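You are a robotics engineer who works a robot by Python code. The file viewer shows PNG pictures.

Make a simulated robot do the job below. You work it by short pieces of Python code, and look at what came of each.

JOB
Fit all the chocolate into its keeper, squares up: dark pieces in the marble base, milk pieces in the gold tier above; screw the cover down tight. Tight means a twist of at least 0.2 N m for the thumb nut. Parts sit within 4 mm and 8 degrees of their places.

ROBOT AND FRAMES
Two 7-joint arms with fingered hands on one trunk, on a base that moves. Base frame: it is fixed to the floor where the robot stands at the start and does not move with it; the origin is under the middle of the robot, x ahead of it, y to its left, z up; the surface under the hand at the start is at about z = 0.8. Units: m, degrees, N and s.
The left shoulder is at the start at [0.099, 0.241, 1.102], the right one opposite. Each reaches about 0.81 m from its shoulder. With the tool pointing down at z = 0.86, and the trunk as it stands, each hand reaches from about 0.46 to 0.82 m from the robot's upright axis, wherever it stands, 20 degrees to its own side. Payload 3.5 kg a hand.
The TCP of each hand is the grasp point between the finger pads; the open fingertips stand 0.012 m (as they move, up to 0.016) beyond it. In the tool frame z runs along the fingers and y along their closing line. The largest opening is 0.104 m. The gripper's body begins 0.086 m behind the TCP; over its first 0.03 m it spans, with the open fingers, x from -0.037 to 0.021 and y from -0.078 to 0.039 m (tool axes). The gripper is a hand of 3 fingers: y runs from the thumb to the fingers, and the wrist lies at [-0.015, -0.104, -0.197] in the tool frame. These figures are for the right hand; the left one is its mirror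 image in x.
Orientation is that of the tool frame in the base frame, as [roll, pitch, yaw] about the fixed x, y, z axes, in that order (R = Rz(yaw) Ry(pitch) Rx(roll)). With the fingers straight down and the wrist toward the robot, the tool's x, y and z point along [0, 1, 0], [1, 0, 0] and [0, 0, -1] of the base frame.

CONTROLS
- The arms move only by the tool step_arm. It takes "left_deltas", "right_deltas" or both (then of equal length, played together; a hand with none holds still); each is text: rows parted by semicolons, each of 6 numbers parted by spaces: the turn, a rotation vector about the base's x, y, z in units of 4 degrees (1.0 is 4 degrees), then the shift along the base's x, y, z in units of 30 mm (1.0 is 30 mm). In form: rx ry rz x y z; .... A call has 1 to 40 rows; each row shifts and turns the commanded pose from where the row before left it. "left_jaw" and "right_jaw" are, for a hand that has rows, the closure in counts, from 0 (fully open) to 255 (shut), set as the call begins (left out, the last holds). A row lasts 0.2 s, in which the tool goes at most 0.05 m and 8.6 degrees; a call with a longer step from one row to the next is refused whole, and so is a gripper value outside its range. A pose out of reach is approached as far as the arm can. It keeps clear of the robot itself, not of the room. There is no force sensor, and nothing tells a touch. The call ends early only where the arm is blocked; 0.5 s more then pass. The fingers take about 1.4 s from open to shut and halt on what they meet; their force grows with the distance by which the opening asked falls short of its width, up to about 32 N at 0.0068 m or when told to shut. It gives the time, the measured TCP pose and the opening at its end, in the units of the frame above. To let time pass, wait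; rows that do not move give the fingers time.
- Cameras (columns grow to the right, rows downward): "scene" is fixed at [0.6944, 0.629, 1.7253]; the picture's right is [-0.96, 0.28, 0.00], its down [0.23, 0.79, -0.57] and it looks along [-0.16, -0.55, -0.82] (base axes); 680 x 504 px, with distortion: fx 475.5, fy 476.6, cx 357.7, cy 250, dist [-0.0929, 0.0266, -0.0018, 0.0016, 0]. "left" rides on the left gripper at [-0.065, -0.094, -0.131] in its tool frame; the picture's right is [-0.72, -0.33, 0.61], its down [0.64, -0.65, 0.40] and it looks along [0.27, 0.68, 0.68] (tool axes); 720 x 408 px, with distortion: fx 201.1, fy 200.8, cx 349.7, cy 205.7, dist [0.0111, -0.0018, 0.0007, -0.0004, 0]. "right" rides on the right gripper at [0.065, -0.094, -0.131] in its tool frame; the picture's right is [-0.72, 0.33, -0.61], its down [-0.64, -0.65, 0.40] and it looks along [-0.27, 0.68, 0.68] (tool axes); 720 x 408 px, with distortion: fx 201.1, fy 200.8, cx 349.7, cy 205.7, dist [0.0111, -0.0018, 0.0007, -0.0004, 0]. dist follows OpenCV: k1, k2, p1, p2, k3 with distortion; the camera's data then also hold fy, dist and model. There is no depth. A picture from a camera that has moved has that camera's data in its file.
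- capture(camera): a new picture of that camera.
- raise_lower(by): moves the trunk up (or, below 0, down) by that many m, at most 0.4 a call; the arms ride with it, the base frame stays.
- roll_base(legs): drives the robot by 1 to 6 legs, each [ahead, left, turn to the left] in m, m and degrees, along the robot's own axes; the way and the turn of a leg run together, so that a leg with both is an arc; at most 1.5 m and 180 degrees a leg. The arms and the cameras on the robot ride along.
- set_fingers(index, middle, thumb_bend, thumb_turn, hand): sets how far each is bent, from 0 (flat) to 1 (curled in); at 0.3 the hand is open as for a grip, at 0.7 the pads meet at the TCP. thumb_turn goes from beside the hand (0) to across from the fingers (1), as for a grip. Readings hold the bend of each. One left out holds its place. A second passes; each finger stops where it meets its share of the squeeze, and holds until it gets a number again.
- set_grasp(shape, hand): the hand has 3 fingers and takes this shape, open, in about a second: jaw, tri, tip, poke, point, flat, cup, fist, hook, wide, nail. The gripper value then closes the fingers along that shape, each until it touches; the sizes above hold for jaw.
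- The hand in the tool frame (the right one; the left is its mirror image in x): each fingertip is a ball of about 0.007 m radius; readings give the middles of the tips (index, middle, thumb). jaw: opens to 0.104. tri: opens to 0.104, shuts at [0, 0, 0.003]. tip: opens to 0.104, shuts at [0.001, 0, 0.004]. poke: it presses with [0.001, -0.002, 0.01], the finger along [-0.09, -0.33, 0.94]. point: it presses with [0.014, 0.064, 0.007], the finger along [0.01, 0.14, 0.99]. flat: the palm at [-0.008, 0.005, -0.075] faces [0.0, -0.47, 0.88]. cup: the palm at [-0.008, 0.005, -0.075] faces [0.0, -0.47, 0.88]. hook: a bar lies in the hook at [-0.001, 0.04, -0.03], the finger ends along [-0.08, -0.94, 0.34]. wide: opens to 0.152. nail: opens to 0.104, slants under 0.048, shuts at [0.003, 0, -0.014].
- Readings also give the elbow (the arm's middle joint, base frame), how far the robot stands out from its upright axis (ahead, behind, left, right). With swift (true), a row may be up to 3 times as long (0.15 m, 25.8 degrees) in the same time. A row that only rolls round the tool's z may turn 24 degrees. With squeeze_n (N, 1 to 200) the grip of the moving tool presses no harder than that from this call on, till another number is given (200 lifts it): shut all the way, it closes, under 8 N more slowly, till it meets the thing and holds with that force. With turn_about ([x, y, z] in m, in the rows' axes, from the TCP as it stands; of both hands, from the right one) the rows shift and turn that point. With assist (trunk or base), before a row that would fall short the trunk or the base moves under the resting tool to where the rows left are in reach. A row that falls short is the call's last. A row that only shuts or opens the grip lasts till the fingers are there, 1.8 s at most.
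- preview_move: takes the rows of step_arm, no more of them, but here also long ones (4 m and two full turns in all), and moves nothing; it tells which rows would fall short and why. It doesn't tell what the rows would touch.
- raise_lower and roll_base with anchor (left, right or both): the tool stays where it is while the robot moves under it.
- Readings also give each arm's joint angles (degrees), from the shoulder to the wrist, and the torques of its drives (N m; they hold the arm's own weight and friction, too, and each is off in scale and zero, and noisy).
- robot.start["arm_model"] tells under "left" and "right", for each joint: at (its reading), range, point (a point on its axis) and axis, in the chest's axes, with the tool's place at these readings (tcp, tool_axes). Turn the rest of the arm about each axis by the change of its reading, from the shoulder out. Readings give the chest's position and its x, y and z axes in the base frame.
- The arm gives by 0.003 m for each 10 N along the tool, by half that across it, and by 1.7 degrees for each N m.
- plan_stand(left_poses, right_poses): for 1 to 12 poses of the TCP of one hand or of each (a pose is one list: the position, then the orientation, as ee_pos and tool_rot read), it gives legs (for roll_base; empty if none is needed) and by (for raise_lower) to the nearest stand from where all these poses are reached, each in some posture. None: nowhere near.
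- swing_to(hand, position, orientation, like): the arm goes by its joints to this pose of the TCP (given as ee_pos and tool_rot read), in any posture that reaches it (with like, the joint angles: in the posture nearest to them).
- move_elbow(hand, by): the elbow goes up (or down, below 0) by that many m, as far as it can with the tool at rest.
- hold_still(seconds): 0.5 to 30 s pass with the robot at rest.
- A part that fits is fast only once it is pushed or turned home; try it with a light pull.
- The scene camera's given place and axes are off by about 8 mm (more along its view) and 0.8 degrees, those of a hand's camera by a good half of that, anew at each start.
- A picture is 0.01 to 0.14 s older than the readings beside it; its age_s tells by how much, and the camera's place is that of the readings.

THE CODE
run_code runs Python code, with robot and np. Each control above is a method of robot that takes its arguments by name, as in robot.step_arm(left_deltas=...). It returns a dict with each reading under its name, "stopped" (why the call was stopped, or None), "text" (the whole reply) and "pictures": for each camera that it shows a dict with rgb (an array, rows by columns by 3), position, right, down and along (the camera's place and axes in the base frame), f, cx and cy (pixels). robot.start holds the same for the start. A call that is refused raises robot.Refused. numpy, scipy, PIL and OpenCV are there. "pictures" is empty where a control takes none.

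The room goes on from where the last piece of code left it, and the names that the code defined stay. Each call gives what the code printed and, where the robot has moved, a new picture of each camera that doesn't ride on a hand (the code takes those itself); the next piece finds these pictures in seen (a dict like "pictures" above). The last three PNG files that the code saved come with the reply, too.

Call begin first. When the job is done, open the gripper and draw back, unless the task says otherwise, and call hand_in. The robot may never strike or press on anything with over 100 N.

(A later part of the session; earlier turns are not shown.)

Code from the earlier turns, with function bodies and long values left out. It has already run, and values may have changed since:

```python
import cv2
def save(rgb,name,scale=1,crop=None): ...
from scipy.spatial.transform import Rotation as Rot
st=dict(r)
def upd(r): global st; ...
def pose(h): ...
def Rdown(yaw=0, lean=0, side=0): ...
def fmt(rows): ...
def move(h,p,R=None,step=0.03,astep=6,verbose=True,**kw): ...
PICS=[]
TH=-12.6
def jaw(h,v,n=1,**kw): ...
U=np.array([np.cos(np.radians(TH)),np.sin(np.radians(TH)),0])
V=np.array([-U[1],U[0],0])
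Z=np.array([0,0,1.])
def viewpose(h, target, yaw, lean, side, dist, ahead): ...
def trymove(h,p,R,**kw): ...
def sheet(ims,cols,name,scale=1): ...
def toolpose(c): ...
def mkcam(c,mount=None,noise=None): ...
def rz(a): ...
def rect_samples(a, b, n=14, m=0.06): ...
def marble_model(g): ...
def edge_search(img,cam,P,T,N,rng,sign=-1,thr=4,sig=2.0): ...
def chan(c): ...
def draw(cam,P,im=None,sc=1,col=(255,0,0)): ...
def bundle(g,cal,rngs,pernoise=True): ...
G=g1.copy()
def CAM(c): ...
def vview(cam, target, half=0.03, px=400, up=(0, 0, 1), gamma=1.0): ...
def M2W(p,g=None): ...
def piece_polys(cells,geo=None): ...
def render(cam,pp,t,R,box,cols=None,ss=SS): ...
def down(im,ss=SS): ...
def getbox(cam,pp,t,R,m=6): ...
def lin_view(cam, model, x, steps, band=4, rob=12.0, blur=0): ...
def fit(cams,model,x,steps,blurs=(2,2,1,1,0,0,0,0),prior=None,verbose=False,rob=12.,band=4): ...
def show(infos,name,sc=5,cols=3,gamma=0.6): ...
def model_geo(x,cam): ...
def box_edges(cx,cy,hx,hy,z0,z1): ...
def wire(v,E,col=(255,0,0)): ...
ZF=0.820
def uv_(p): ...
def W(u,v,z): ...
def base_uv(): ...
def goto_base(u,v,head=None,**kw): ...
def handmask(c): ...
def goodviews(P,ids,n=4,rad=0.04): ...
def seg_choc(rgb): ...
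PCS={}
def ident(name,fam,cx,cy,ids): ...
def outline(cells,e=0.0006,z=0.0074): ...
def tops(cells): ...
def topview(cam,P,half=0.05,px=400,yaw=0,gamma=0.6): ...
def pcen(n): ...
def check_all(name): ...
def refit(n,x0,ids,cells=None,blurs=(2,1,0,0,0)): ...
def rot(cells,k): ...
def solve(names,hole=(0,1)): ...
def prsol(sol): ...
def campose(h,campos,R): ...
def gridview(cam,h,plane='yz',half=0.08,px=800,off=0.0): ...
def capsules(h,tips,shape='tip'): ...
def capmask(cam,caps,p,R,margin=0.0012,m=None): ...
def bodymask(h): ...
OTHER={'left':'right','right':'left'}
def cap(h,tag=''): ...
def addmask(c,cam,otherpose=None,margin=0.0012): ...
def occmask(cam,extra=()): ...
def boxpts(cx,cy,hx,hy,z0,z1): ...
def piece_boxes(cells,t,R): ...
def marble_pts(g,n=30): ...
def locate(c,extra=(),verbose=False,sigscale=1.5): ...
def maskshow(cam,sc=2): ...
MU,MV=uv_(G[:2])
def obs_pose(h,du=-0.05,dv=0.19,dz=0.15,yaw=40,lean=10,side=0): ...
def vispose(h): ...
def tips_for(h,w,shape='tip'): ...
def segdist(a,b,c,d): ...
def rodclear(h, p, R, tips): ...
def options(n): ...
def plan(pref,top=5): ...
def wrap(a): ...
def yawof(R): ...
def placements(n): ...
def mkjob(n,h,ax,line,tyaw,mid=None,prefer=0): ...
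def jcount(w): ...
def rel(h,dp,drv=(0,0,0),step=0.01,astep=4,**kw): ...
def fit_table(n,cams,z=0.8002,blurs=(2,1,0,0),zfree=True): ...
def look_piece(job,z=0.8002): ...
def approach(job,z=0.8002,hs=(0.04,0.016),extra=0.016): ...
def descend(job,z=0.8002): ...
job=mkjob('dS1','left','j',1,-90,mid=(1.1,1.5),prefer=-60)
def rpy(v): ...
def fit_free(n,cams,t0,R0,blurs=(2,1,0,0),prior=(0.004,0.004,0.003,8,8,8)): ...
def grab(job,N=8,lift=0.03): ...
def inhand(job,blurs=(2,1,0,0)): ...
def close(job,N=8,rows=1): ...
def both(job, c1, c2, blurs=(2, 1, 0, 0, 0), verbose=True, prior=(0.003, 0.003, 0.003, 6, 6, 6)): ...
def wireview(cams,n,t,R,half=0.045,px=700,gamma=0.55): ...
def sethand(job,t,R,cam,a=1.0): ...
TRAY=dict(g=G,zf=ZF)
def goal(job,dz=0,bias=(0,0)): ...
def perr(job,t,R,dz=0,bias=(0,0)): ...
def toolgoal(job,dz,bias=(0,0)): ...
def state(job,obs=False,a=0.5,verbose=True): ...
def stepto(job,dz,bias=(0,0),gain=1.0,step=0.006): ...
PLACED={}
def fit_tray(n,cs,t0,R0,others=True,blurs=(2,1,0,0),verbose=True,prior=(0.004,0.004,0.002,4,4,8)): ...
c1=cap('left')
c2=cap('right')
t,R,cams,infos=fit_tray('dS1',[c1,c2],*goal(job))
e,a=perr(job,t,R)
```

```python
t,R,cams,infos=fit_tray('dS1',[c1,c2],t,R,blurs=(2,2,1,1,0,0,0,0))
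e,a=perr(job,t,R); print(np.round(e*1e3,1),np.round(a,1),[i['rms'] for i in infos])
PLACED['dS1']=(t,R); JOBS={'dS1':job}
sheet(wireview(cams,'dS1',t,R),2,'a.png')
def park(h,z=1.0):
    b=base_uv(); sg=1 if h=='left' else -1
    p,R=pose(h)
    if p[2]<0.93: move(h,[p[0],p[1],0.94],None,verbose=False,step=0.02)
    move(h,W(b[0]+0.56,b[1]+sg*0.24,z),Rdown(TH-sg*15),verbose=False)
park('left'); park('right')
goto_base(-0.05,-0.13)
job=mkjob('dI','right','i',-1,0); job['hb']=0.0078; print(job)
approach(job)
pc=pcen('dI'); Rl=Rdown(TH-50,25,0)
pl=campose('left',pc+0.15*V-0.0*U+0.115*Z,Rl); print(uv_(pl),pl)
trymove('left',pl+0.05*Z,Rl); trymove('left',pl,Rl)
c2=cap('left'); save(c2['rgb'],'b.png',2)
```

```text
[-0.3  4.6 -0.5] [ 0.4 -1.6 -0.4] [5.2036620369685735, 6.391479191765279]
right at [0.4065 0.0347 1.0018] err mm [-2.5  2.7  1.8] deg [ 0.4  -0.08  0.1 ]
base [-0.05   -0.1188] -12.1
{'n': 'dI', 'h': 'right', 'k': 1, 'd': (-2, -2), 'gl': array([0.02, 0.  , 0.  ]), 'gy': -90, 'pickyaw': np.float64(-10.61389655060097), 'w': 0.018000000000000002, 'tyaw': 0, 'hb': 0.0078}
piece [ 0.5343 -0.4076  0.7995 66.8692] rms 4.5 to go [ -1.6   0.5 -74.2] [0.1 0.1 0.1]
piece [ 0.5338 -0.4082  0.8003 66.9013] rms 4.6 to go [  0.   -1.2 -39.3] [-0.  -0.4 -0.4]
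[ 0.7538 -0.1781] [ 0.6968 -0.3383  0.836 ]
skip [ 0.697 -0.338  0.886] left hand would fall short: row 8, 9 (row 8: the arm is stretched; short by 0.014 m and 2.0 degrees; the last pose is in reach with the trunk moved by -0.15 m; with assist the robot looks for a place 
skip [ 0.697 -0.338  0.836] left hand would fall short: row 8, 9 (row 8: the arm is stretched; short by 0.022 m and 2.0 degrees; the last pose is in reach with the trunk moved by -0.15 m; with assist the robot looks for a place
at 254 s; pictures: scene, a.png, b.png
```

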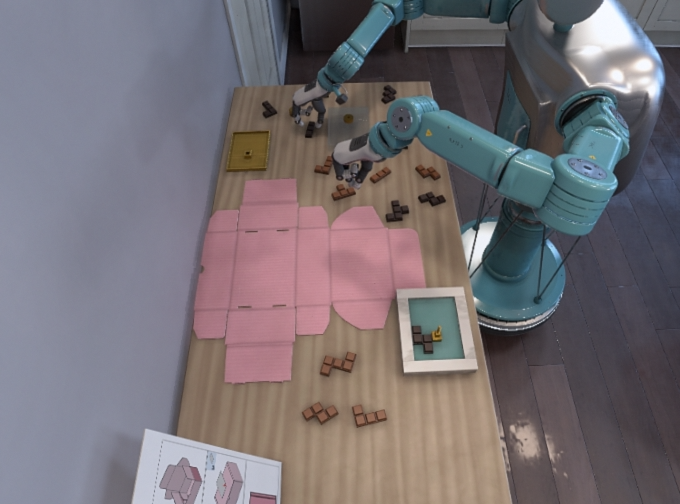

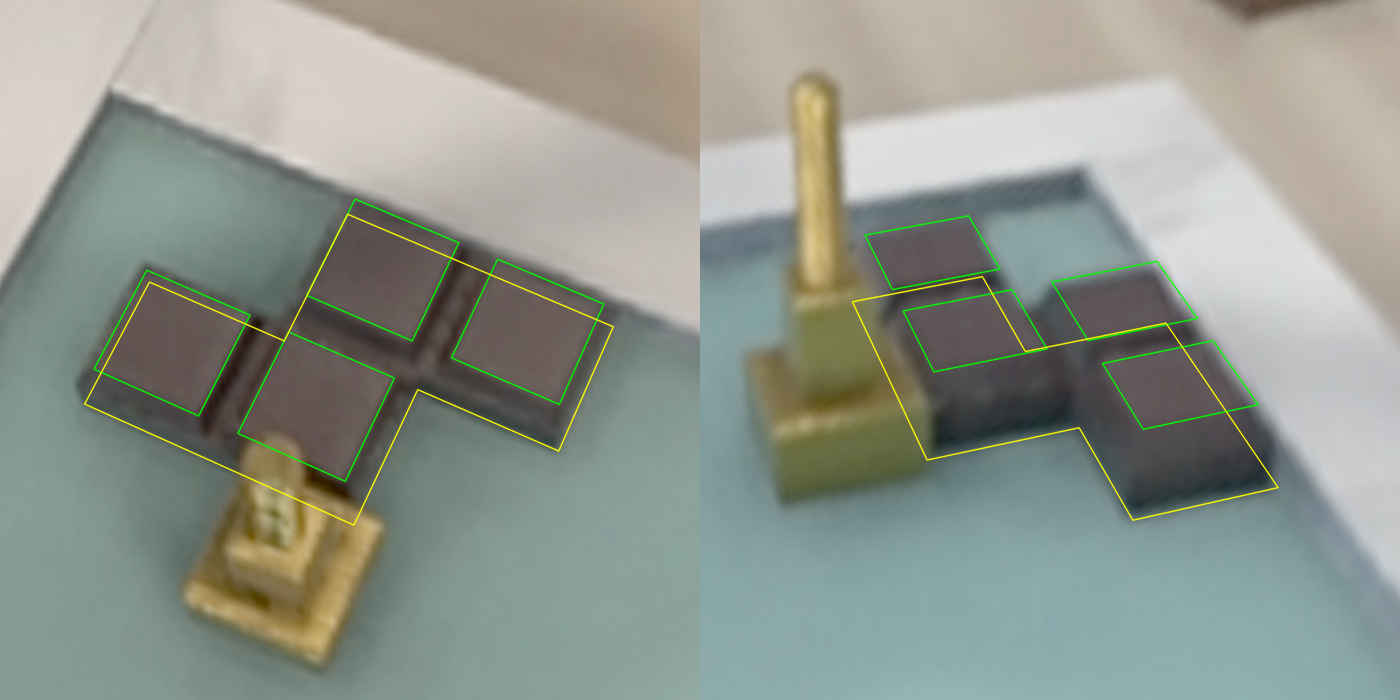

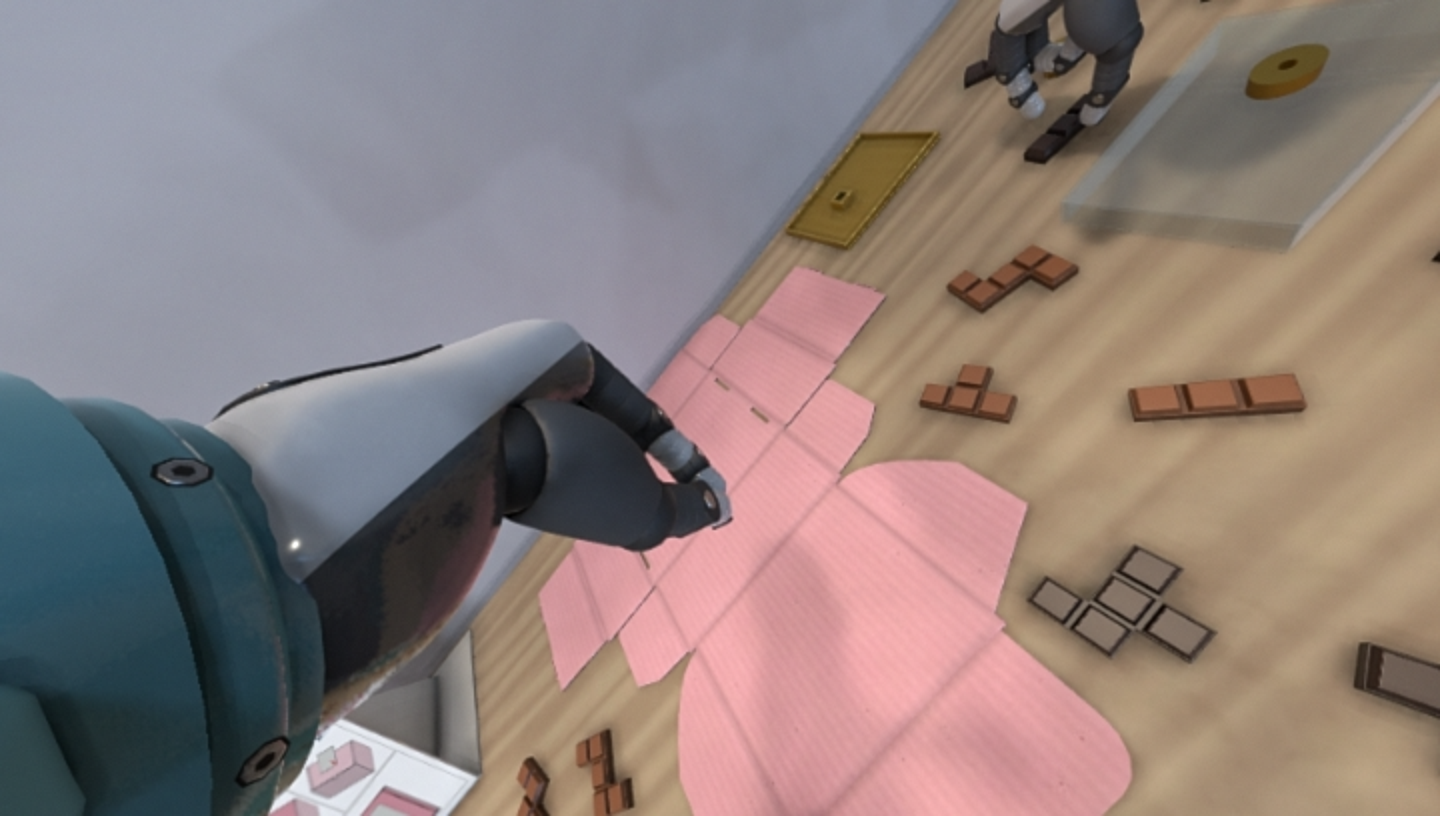

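```python
rel('right',[0,0,0.1],step=0.02)
goto_base(0.0,-0.22)
approach(job,extra=0.011)
Rl=Rdown(TH-55,32,0)
pl=campose('left',pc+0.135*V+0.02*U+0.09*Z,Rl); print(uv_(pl),pl)
trymove('left',pl+0.06*Z,Rl); trymove('left',pl,Rl)
c2=cap('left'); save(c2['rgb'],'b.png',2)
cam=CAM(c2); v=vview(cam,pc+0.01*Z,0.04,900,gamma=0.5); save(v['rgb'],'a.png')
```

```text
base [-0.0013 -0.2182] -12.2
piece [ 0.5344 -0.4087  0.7989 66.742 ] rms 4.6 to go [  0.6   0.5 -74.4] [ 0.  -0.4 -0.5]
piece [ 0.5341 -0.4085  0.8005 67.3207] rms 4.7 to go [ -1.1  -1.7 -36.6] [ 0.1 -0.   0.5]
[ 0.7724 -0.2121] [ 0.7075 -0.3755  0.8287]
skip [ 0.708 -0.376  0.889] left hand would fall short: row 7 (row 7: the arm is stretched; short by 0.009 m and 1.0 degrees; the last pose is in reach with the trunk moved by -0.1 m; with assist the robot looks for a place from
skip [ 0.708 -0.376  0.829] left hand would fall short: row 8 (row 8: the arm is stretched; short by 0.022 m and 3.0 degrees; the last pose is in reach with the trunk moved by -0.15 m; with assist the robot looks for a place fro
at 261 s; pictures: scene, b.png, a.png
```

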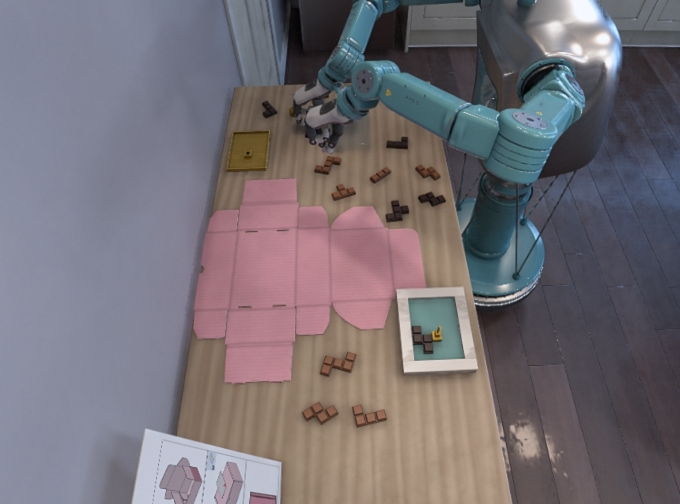

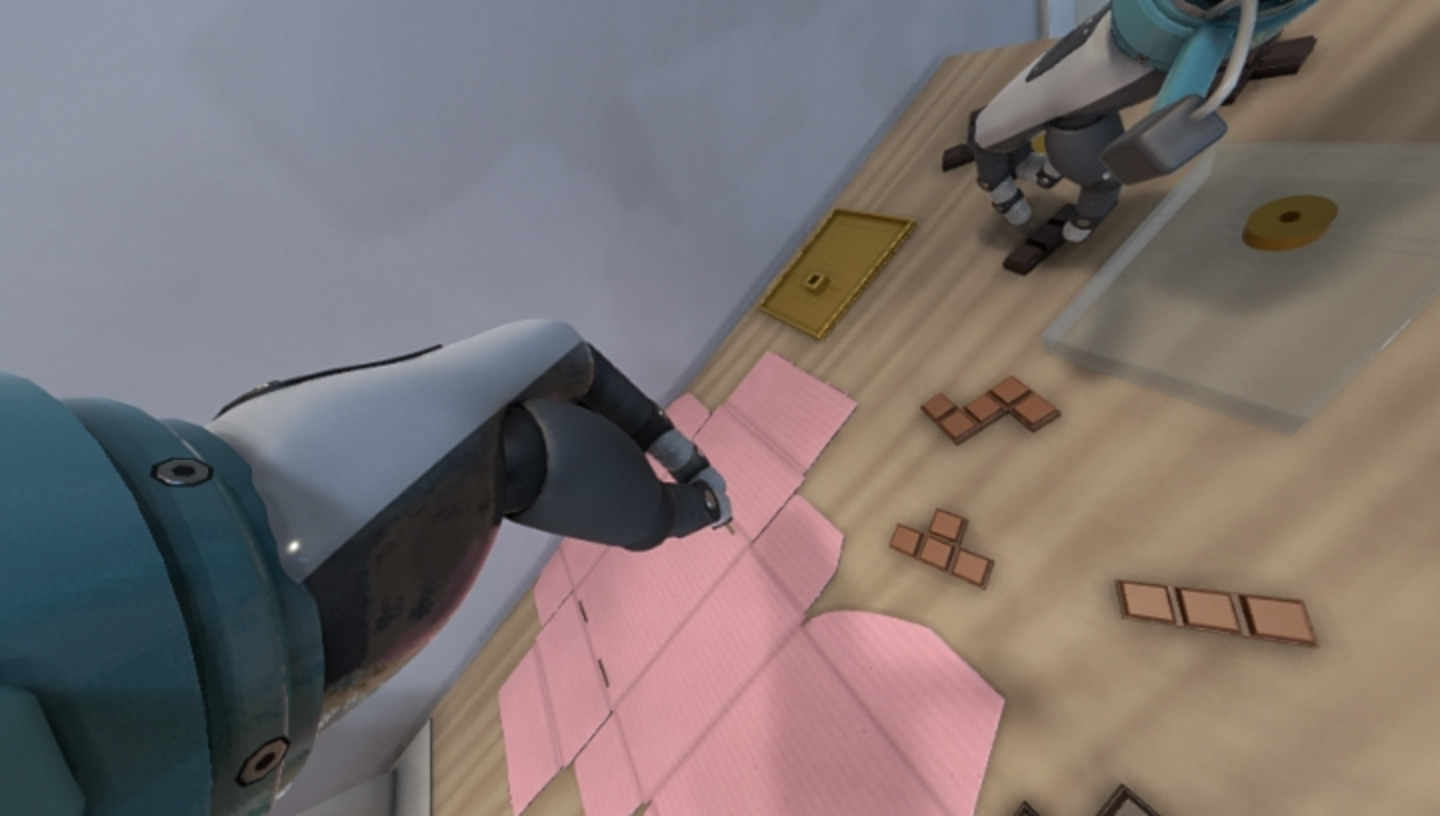

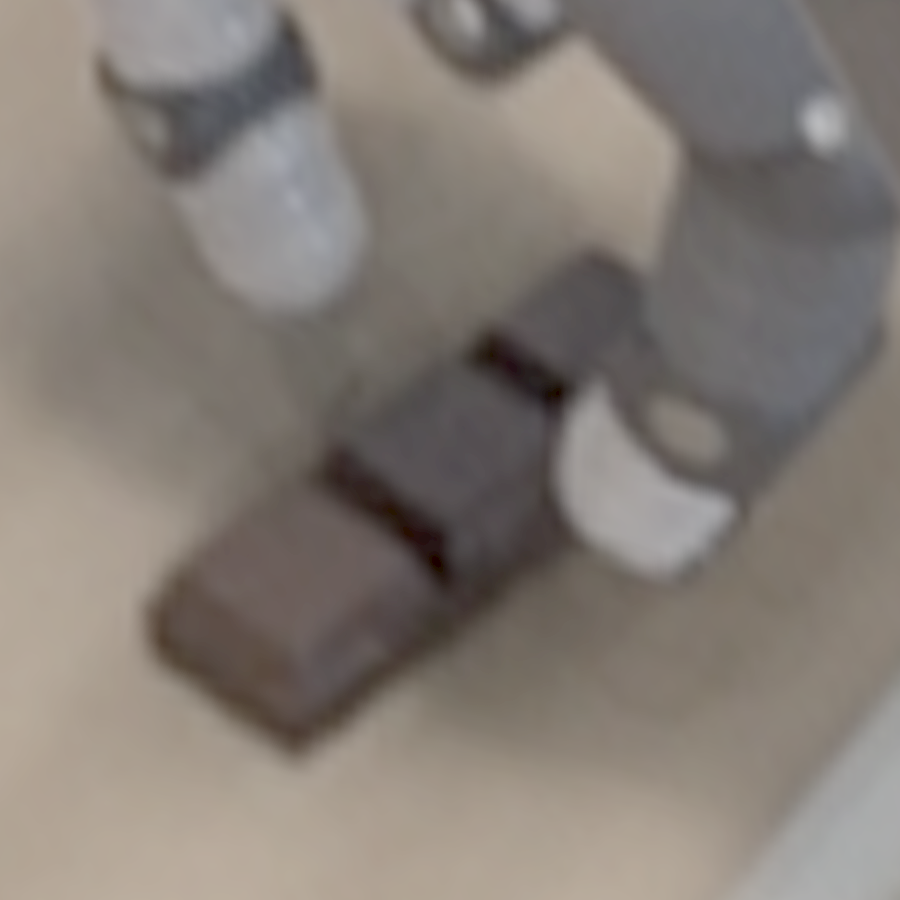

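```python
rel('right',[0,0,0.07],step=0.02)
o=upd(robot.raise_lower(by=-0.15,anchor='both')); print(o['text'])
approach(job,extra=0.011)
trymove('left',pl+0.06*Z,Rl); trymove('left',pl,Rl)
c2=cap('left'); save(c2['rgb'],'b.png',2)
cam=CAM(c2); v=vview(cam,pc+0.01*Z,0.04,900,gamma=0.5); save(v['rgb'],'a.png')
```

```text
STOPPED: the arm was blocked (the scanner: something stands in the trunk's way); the commanded pose is now the measured one
clock: 266.5
left_ee_pos: [0.5537, -0.0991, 1.001]
left_tool_rot: [-179.7, 0.1, 62.5]
left_width: 0.0
left_shape: tip
left_bend: [0.69, 0.99, 0.7, 1.0]
left_fingertips: [[-0.0014, 0.005, 0.0046], [0.0086, -0.0026, -0.0571], [0.0014, -0.0046, 0.0029]]
left_joint angles: [160.2, 56.2, -105.9, 107.6, 100.9, -75.8, 36.9]
left_joint torques: [10.0, -3.39, 5.65, -2.33, -0.2, 0.83, 0.06]
left_elbow: [0.3362, 0.1893, 1.1094]
right_ee_pos: [0.5406, -0.3904, 0.8996]
right_tool_rot: [180.0, -0.4, 66.8]
right_width: 0.0277
right_shape: tip
right_bend: [0.58, 0.93, 0.58, 1.0]
right_fingertips: [[0.0006, 0.0215, 0.0033], [-0.0087, -0.0038, -0.0459], [0.0002, -0.0219, 0.0036]]
right_joint angles: [124.6, 18.6, -81.6, 98.1, 66.2, -99.5, 85.9]
right_joint torques: [12.52, 0.59, 7.24, -1.26, -0.55, -0.08, 0.09]
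right_elbow: [0.3151, -0.6117, 1.0412]
trunk travel left (down, up): [-0.072, 0.682]
robot x, y, heading: [-0.0488, -0.2132, -12.2]
stands out: [0.66, 0.24, 0.546, 0.369]
chest position: [0.0843, -0.2422, 0.9792]
chest axes: [[0.9057, -0.1984, -0.3745], [0.214, 0.9768, 0.0], [0.3659, -0.0801, 0.9272]]
stopped: the arm was blocked (the scanner: something stands in the trunk's way); the commanded pose is now the measured one
piece [ 0.5345 -0.4083  0.7994 66.6951] rms 4.5 to go [  1.8  -0.6 -75.1] [ 0.1  0.  -1.1]
piece [ 0.5352 -0.4089  0.7998 66.9433] rms 4.3 to go [  0.    0.9 -39.7] [ 0.1 -0.1  0.2]
left at [ 0.7119 -0.3742  0.8878] err mm [ 4.4  1.3 -0.9] deg [ 0.17 -0.15 -0.2 ]
left at [ 0.7044 -0.3779  0.827 ] err mm [-3.1 -2.4 -1.7] deg [ 0.17 -0.15 -0.2 ]
at 274 s; pictures: scene, b.png, a.png
```

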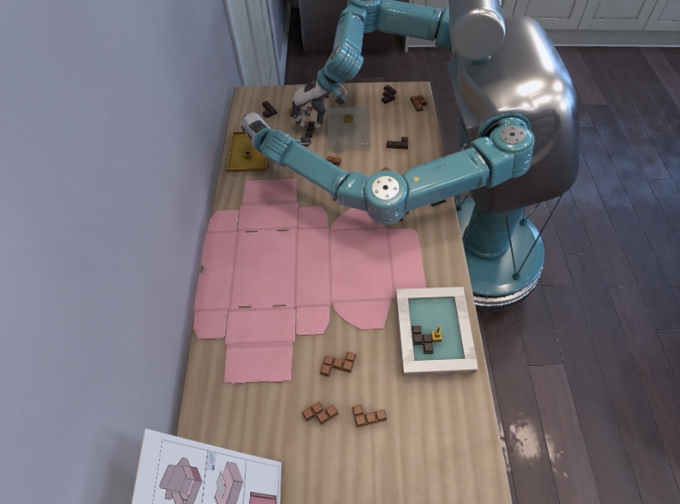

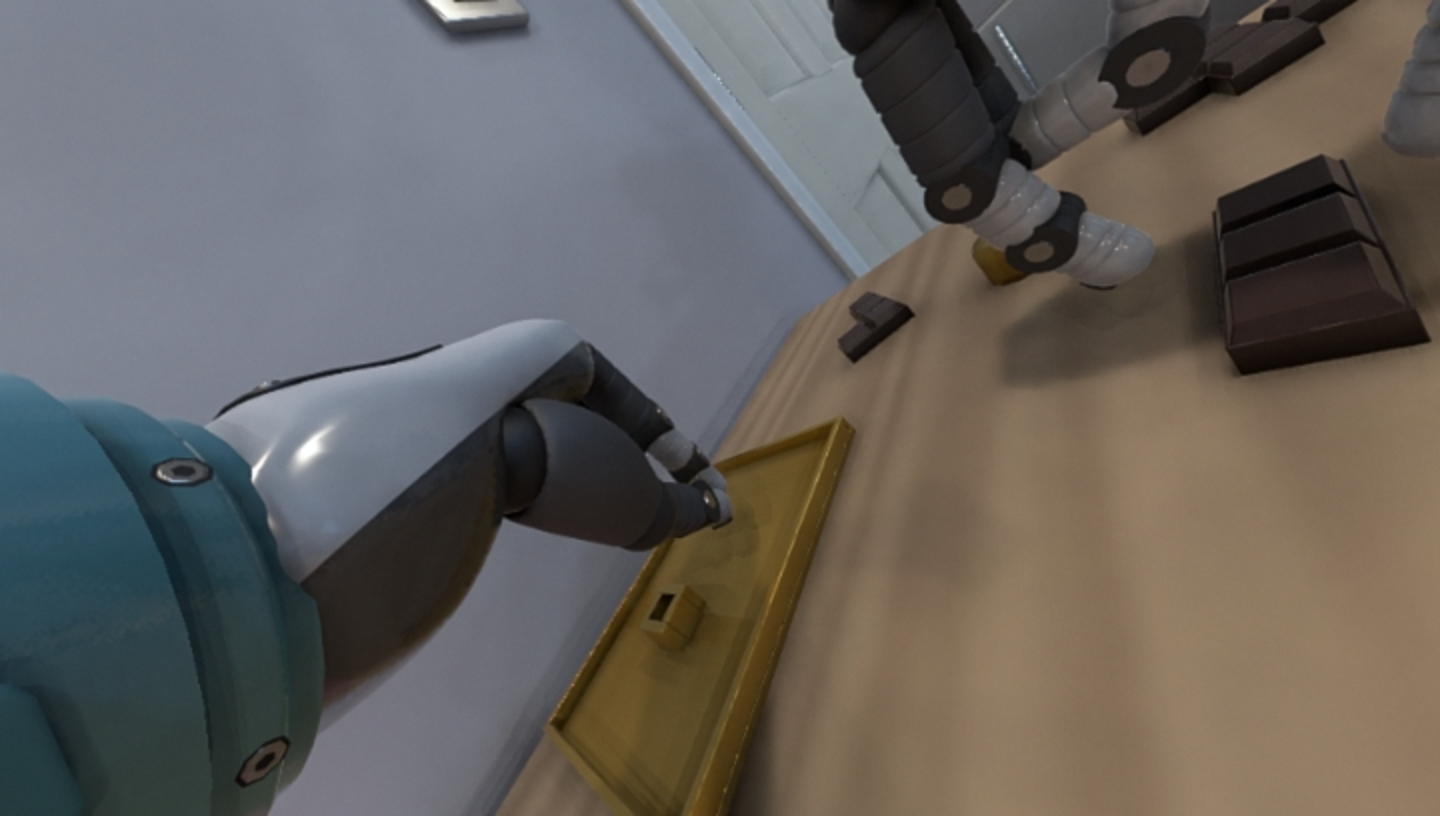

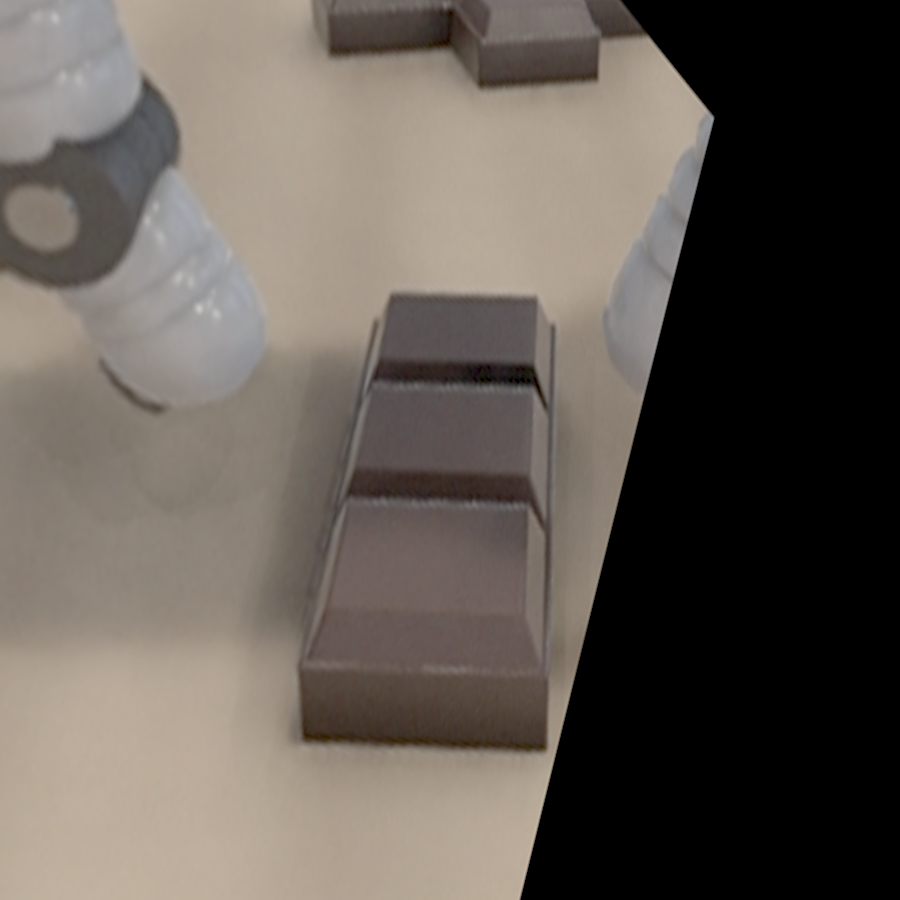

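```python
cellsI=PCS['dI']['cells']
def model_geo(x,cam):
    geo=dict(zip(('e','h1','w1','w2','h2'),x[4:])); geo['p']=0.02
    return piece_polys(cellsI,geo),x[:3],rz(x[3])
camL=addmask(c2,CAM(c2)); q=PCS['dI']['x']
x,sd,infos=fit([camL],model_geo,[q[0],q[1],0.8,q[2],0.0006,0.0074,0.0086,0.0073,0.0115],[2e-4]*3+[0.3]+[1e-4]*5,blurs=(3,3,2,2,1,1,0,0,0,0,0,0))
print(x*1e3,sd*1e3,infos[0]['rms']); show(infos,'b.png',sc=4,cols=1)
rel('left',-0.012*U+0.008*V)
def side(tag=''):
    c=cap('left',tag); cam=CAM(c); v=vview(cam,pc+0.012*Z,0.03,600,gamma=0.5)
    cv2.putText(v['rgb'],'%s w=%.1f t=%.0f'%(tag,st['right_width']*1e3,st['clock']),(5,25),0,0.8,(255,0,0),2); return v['rgb']
job['hb']=0.0078; descend(job); ims=[side('open')]
close(job,3); upd(robot.hold_still(seconds=1.5)); ims.append(side('3N'))
rel('right',[0,0,0.006],step=0.003); ims.append(side('lift'))
for k in range(3):
    for j in range(5):
        rel('right',[0,0,0.002]); rel('right',[0,0,-0.002])
    ims.append(side('wait'))
sheet(ims,3,'a.png')
```

```text
[  534.2556  -407.3964   801.5224 66761.9799     0.6315     7.1875     8.6771     7.3113    10.9992] [ 0.0376  0.0899  0.0754 28.2229  0.0205  0.0408  0.0323  0.0309  0.0377] 5.995658431703084
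piece [ 0.5344 -0.4092  0.8001 66.9654] rms 5.0 to go [ -1.2  -0.2 -15.5] [0.1 0.  0.2]
piece [ 0.5344 -0.4082  0.8001 66.544 ] rms 5.0 to go [-1.   0.2 -0.8] [ 0.   0.1 -0.3]
piece [ 0.5348 -0.4083  0.7997 67.6019] rms 4.7 to go [ 0.7 -0.2 -1.2] [-0.1  0.   0.8]
piece [ 0.5337 -0.4063  0.8008 68.3759] rms 5.1 to go [-0.5  1.2  0.9] [-0.2 -0.   1.2]
piece [ 0.5346 -0.408   0.8001 68.3502] rms 4.6 to go [-0.4 -0.  -1. ] [-0.3 -0.   0.3]
closed 0.0142 [[0.0003, 0.0142, 0.0048], [-0.0078, -0.003, -0.0493], [0.0006, -0.016, 0.0033]] tcp z above table 0.012515955927524858
at 299 s; pictures: scene, b.png, a.png
```

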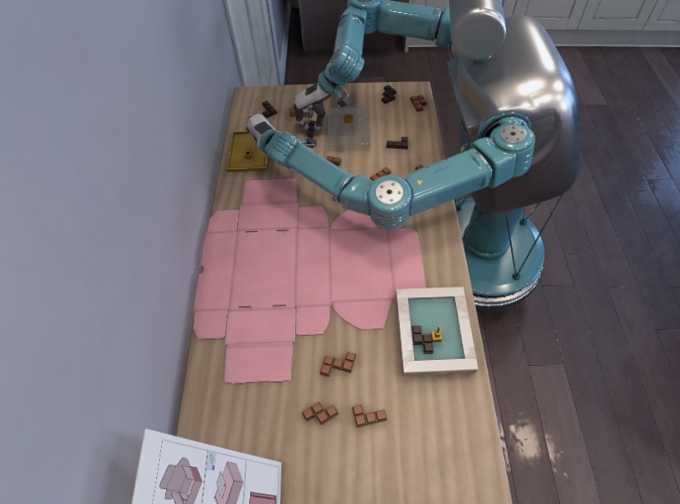

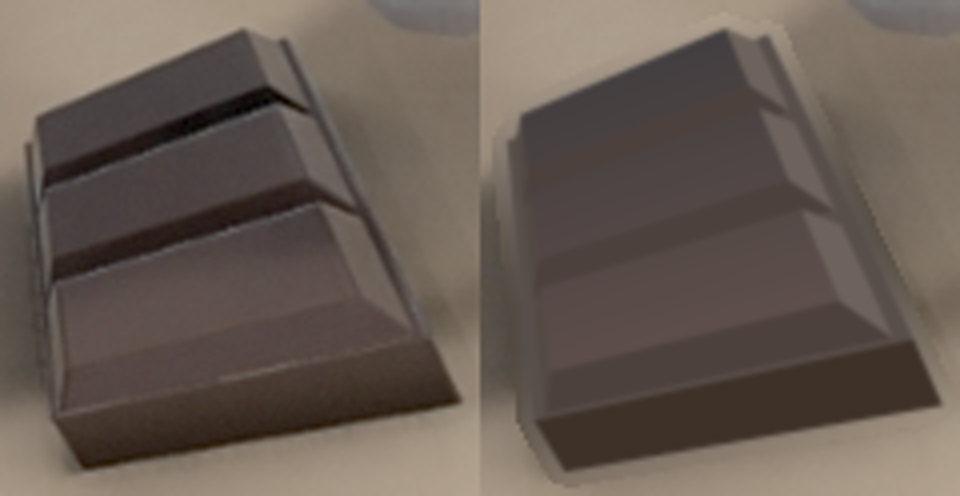

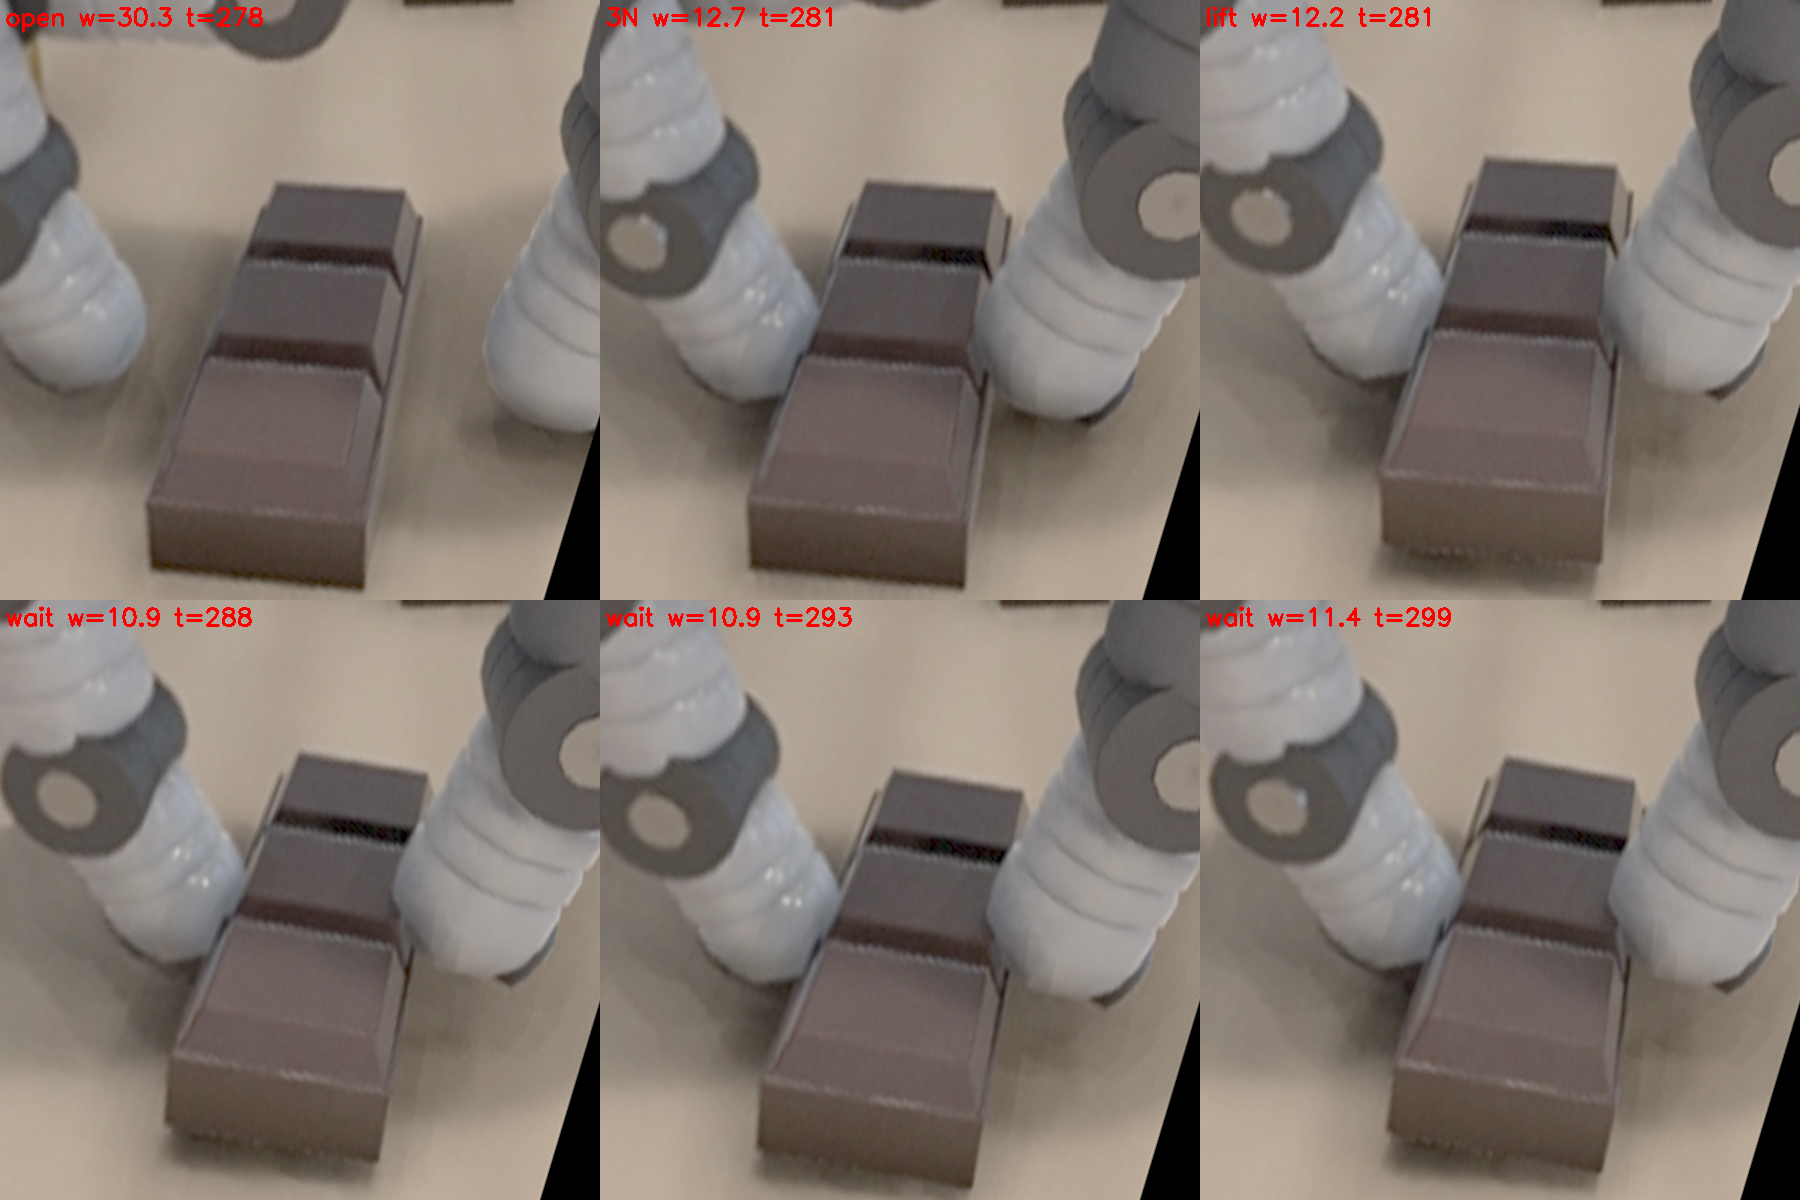

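```python
GEO=dict(p=0.02,e=0.0006,h1=0.0072,w1=0.0087,w2=0.0073,h2=0.0111)
for n in PCS: PCS[n]['pp']=piece_polys(PCS[n]['cells'])
rel('right',[0,0,-0.003]); jaw('right',jcount(0.029),squeeze_n=10)
job['hb']=0.008; descend(job); ims=[side('8')]
for k in range(5):
    rel('right',[0,0,-0.001]); dp,dr,x,sd,rms=look_piece(job); ims.append(side('%d'%(7-k))); print(k,'tcp above',np.round((job['cam']['tcp'][2]-x[2])*1e3,1),np.round((job['cam']['tcp'][2]-0.8)*1e3,1),st['right_joint torques'],st['right_fingertips'])
sheet(ims,3,'a.png')
```

```text
piece [ 0.5311 -0.4078  0.7996 68.7341] rms 5.2 to go [-1.7 -0.2 -2.3] [-0.3 -0.3  0.5]
piece [ 0.5301 -0.4069  0.801  68.7472] rms 4.8 to go [-1.1  1.1  0.1] [ 0.3  0.1 -0. ]
piece [ 0.5315 -0.4066  0.8007 69.2491] rms 4.8 to go [-0.4  0.2 -0.2] [0.3 0.1 0.6]
0 tcp above 12.0 12.2 [10.39, 0.52, 5.3, -0.58, 0.1, -0.21, -0.01] [[0.0, 0.0224, 0.0036], [-0.0087, -0.0038, -0.0475], [0.0003, -0.0219, 0.0024]]
1 tcp above 12.0 12.0 [9.78, 0.85, 4.87, -0.76, 0.3, -0.32, 0.02] [[0.0001, 0.017, 0.0045], [-0.0095, -0.004, -0.0527], [0.0004, -0.0165, 0.0017]]
2 tcp above 11.4 11.8 [9.52, 1.74, 4.8, -0.82, 0.14, -0.4, 0.0] [[0.0001, 0.017, 0.0045], [-0.0094, -0.0035, -0.0497], [0.0008, -0.0197, 0.0032]]
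3 tcp above 11.0 11.8 [8.44, 0.34, 3.73, -1.05, 0.21, -0.22, 0.1] [[0.0001, 0.017, 0.0045], [-0.0094, -0.0035, -0.0497], [-0.0001, -0.02, 0.0022]]
4 tcp above 10.7 11.7 [7.48, 0.07, 3.57, -0.88, 0.28, -0.12, 0.04] [[0.0001, 0.017, 0.0045], [-0.0094, -0.0035, -0.0497], [-0.0001, -0.02, 0.0022]]
at 305 s; pictures: scene, a.png
```

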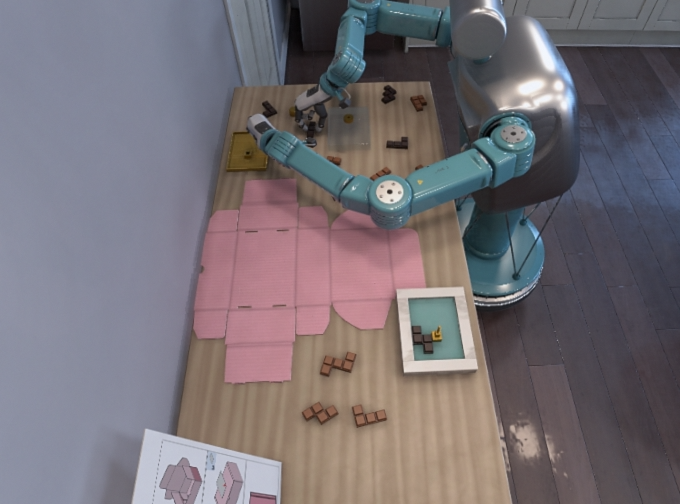

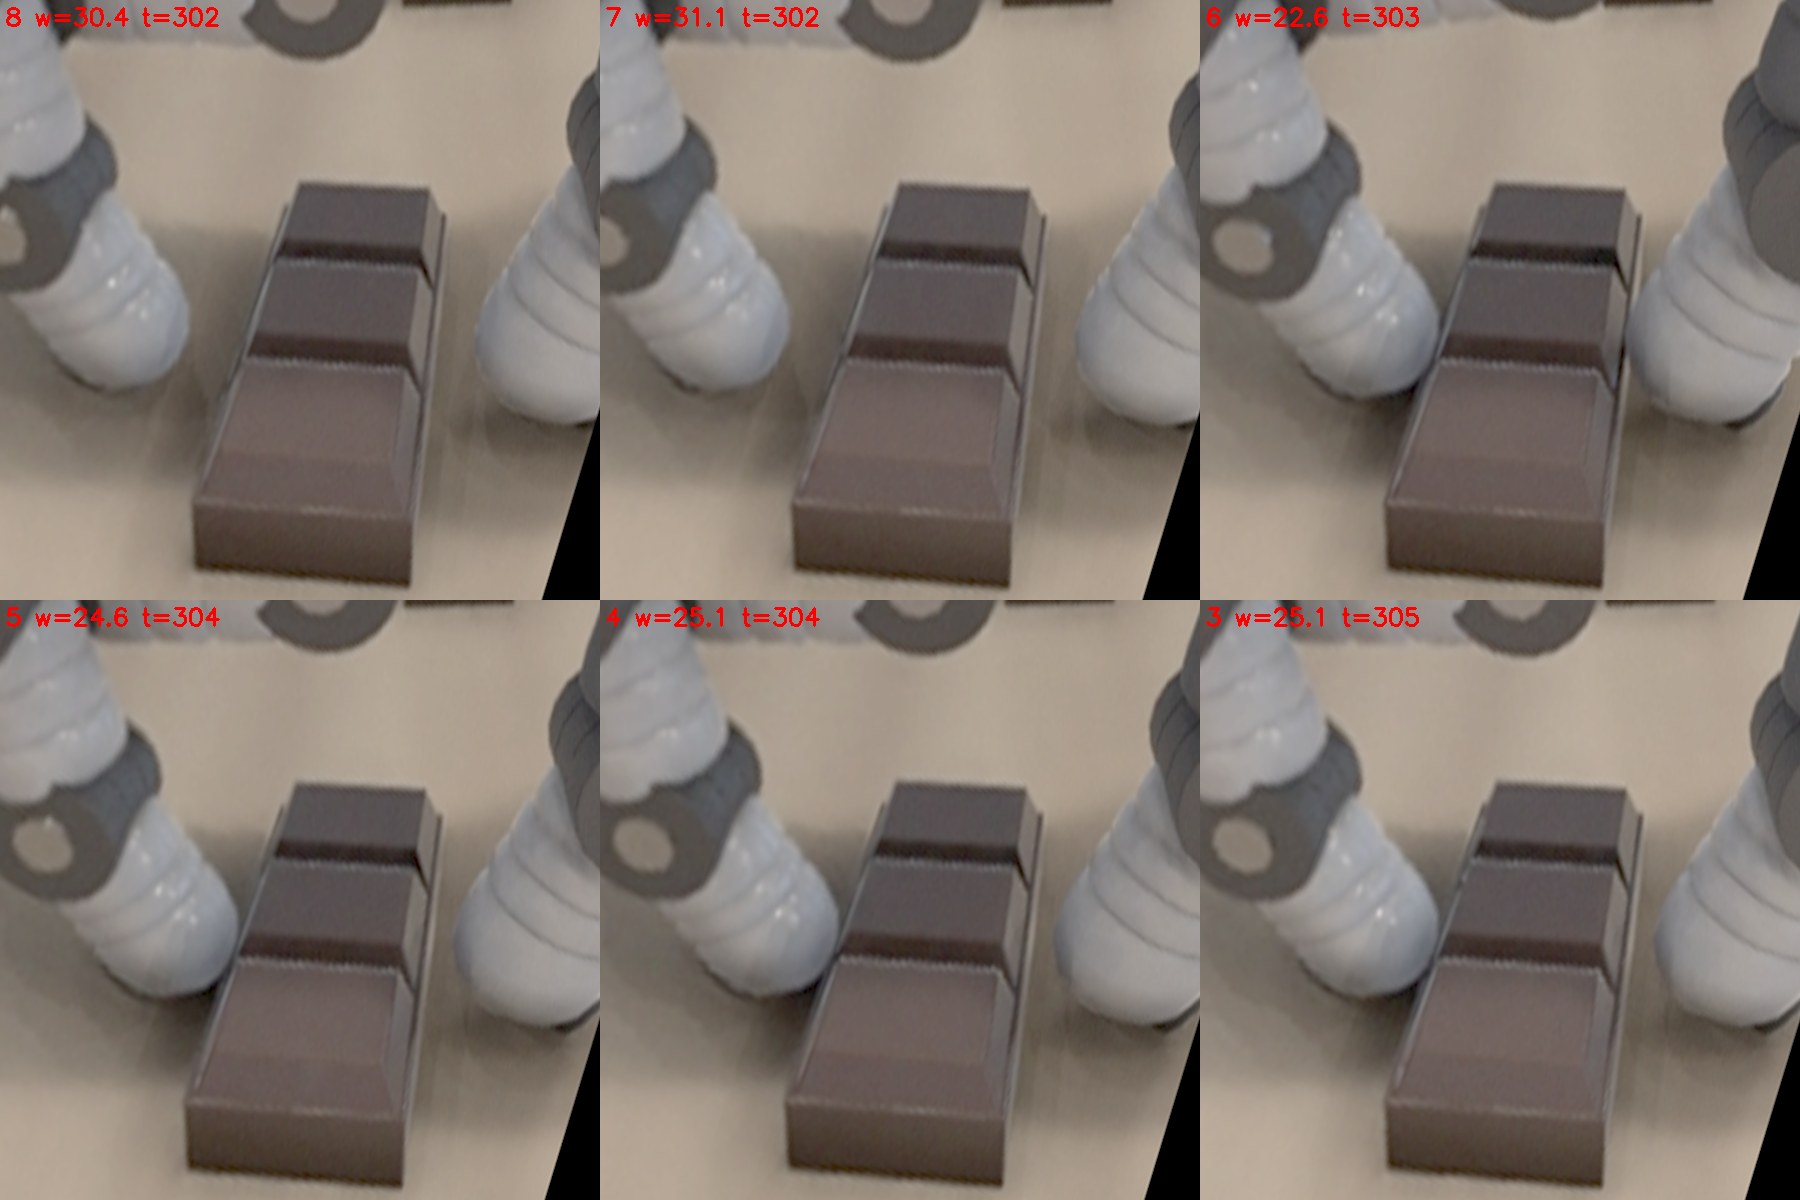

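```python
def regrip(op=0.029,shape='tip',hb=0.0085):
    rel('right',[0,0,0.004]); jaw('right',jcount(op),squeeze_n=10); rel('right',[0,0,0.012])
    if st['right_shape']!=shape:
        rel('right',[0,0,0.03]); upd(robot.set_grasp(shape=shape,hand='right')); jaw('right',jcount(op)); rel('right',[0,0,-0.03])
    job['hb']=hb+0.002
    dp,dr,x,sd,rms=look_piece(job); rel('right',dp,dr); dp,dr,x,sd,rms=look_piece(job); rel('right',dp-0.0025*Z,dr); dp,dr,x,sd,rms=look_piece(job); print('tcp above',job['cam']['tcp'][2]-x[2],dp)
def trial(N,tag,j=255,nw=2):
    jaw('right',j,squeeze_n=N); upd(robot.hold_still(seconds=1.5)); ims=[side(tag)]
    rel('right',[0,0,0.009],step=0.003); ims.append(side('lift'))
    for k in range(nw):
        for j in range(4):
            rel('right',[0,0,0.002]); rel('right',[0,0,-0.002])
        ims.append(side('wait'))
    rel('right',[0,0,-0.007],step=0.003)
    return ims
regrip(); ims=trial(20,'20N')
regrip(); ims+=trial(1.2,'1.2N')
sheet(ims,4,'a.png',0.75)
```

```text
tcp above 0.010664117602064538 [-0.0013  0.0008  0.0031]
tcp above 0.011198754758928842 [-0.0009  0.0013  0.0026]
at 340 s; pictures: scene, a.png
```

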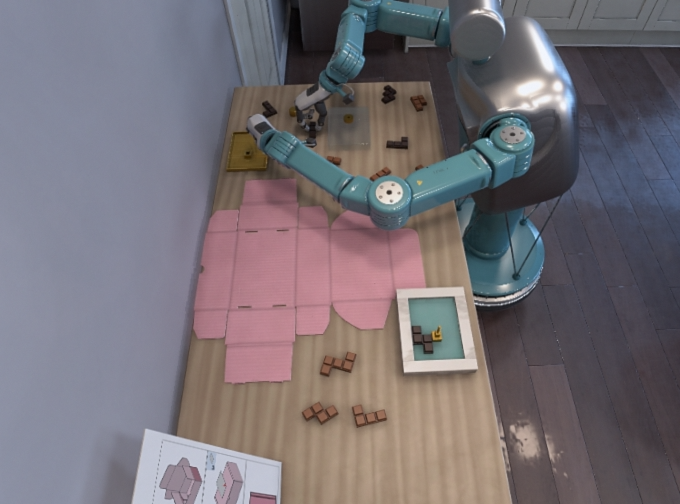

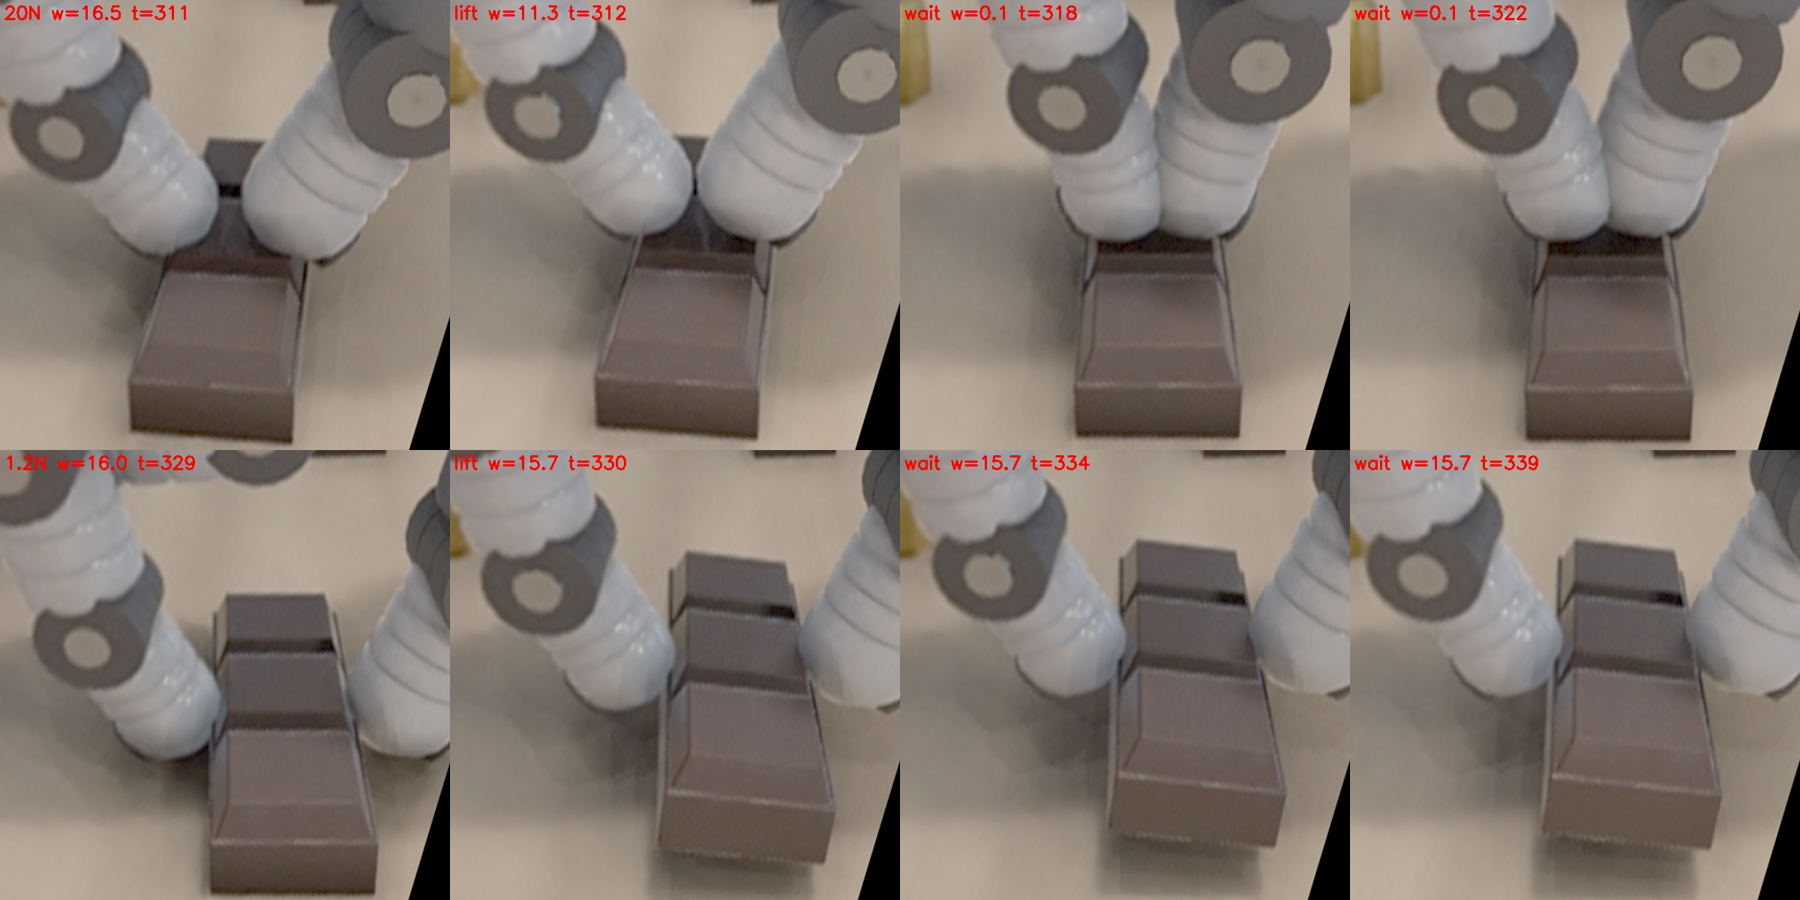

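```python
rel('right',[0,0,0.005]); rel('right',0.012*U,step=0.004); 
PCS['dI']['x'][:2]+=0.012*U[:2]; pc=pcen('dI')
ims=[side('moved')]
for k in range(3):
    for j in range(3):
        rel('right',[0,0,0.01],step=0.01); rel('right',0.02*V,[0,0,6],step=0.02,astep=6); rel('right',-0.02*V,[0,0,-6],step=0.02,astep=6); rel('right',[0,0,-0.01])
    ims.append(side('shaken'))
rel('right',[0,0,-0.006],step=0.003)
jaw('right',jcount(0.029),squeeze_n=10)
regrip(shape='jaw'); ims+=trial(1.5,'jaw1.5N')
sheet(ims,4,'a.png',0.75)
```

```text
tcp above 0.012452504859890245 [0.0002 0.0001 0.0013]
at 387 s; pictures: scene, a.png
```

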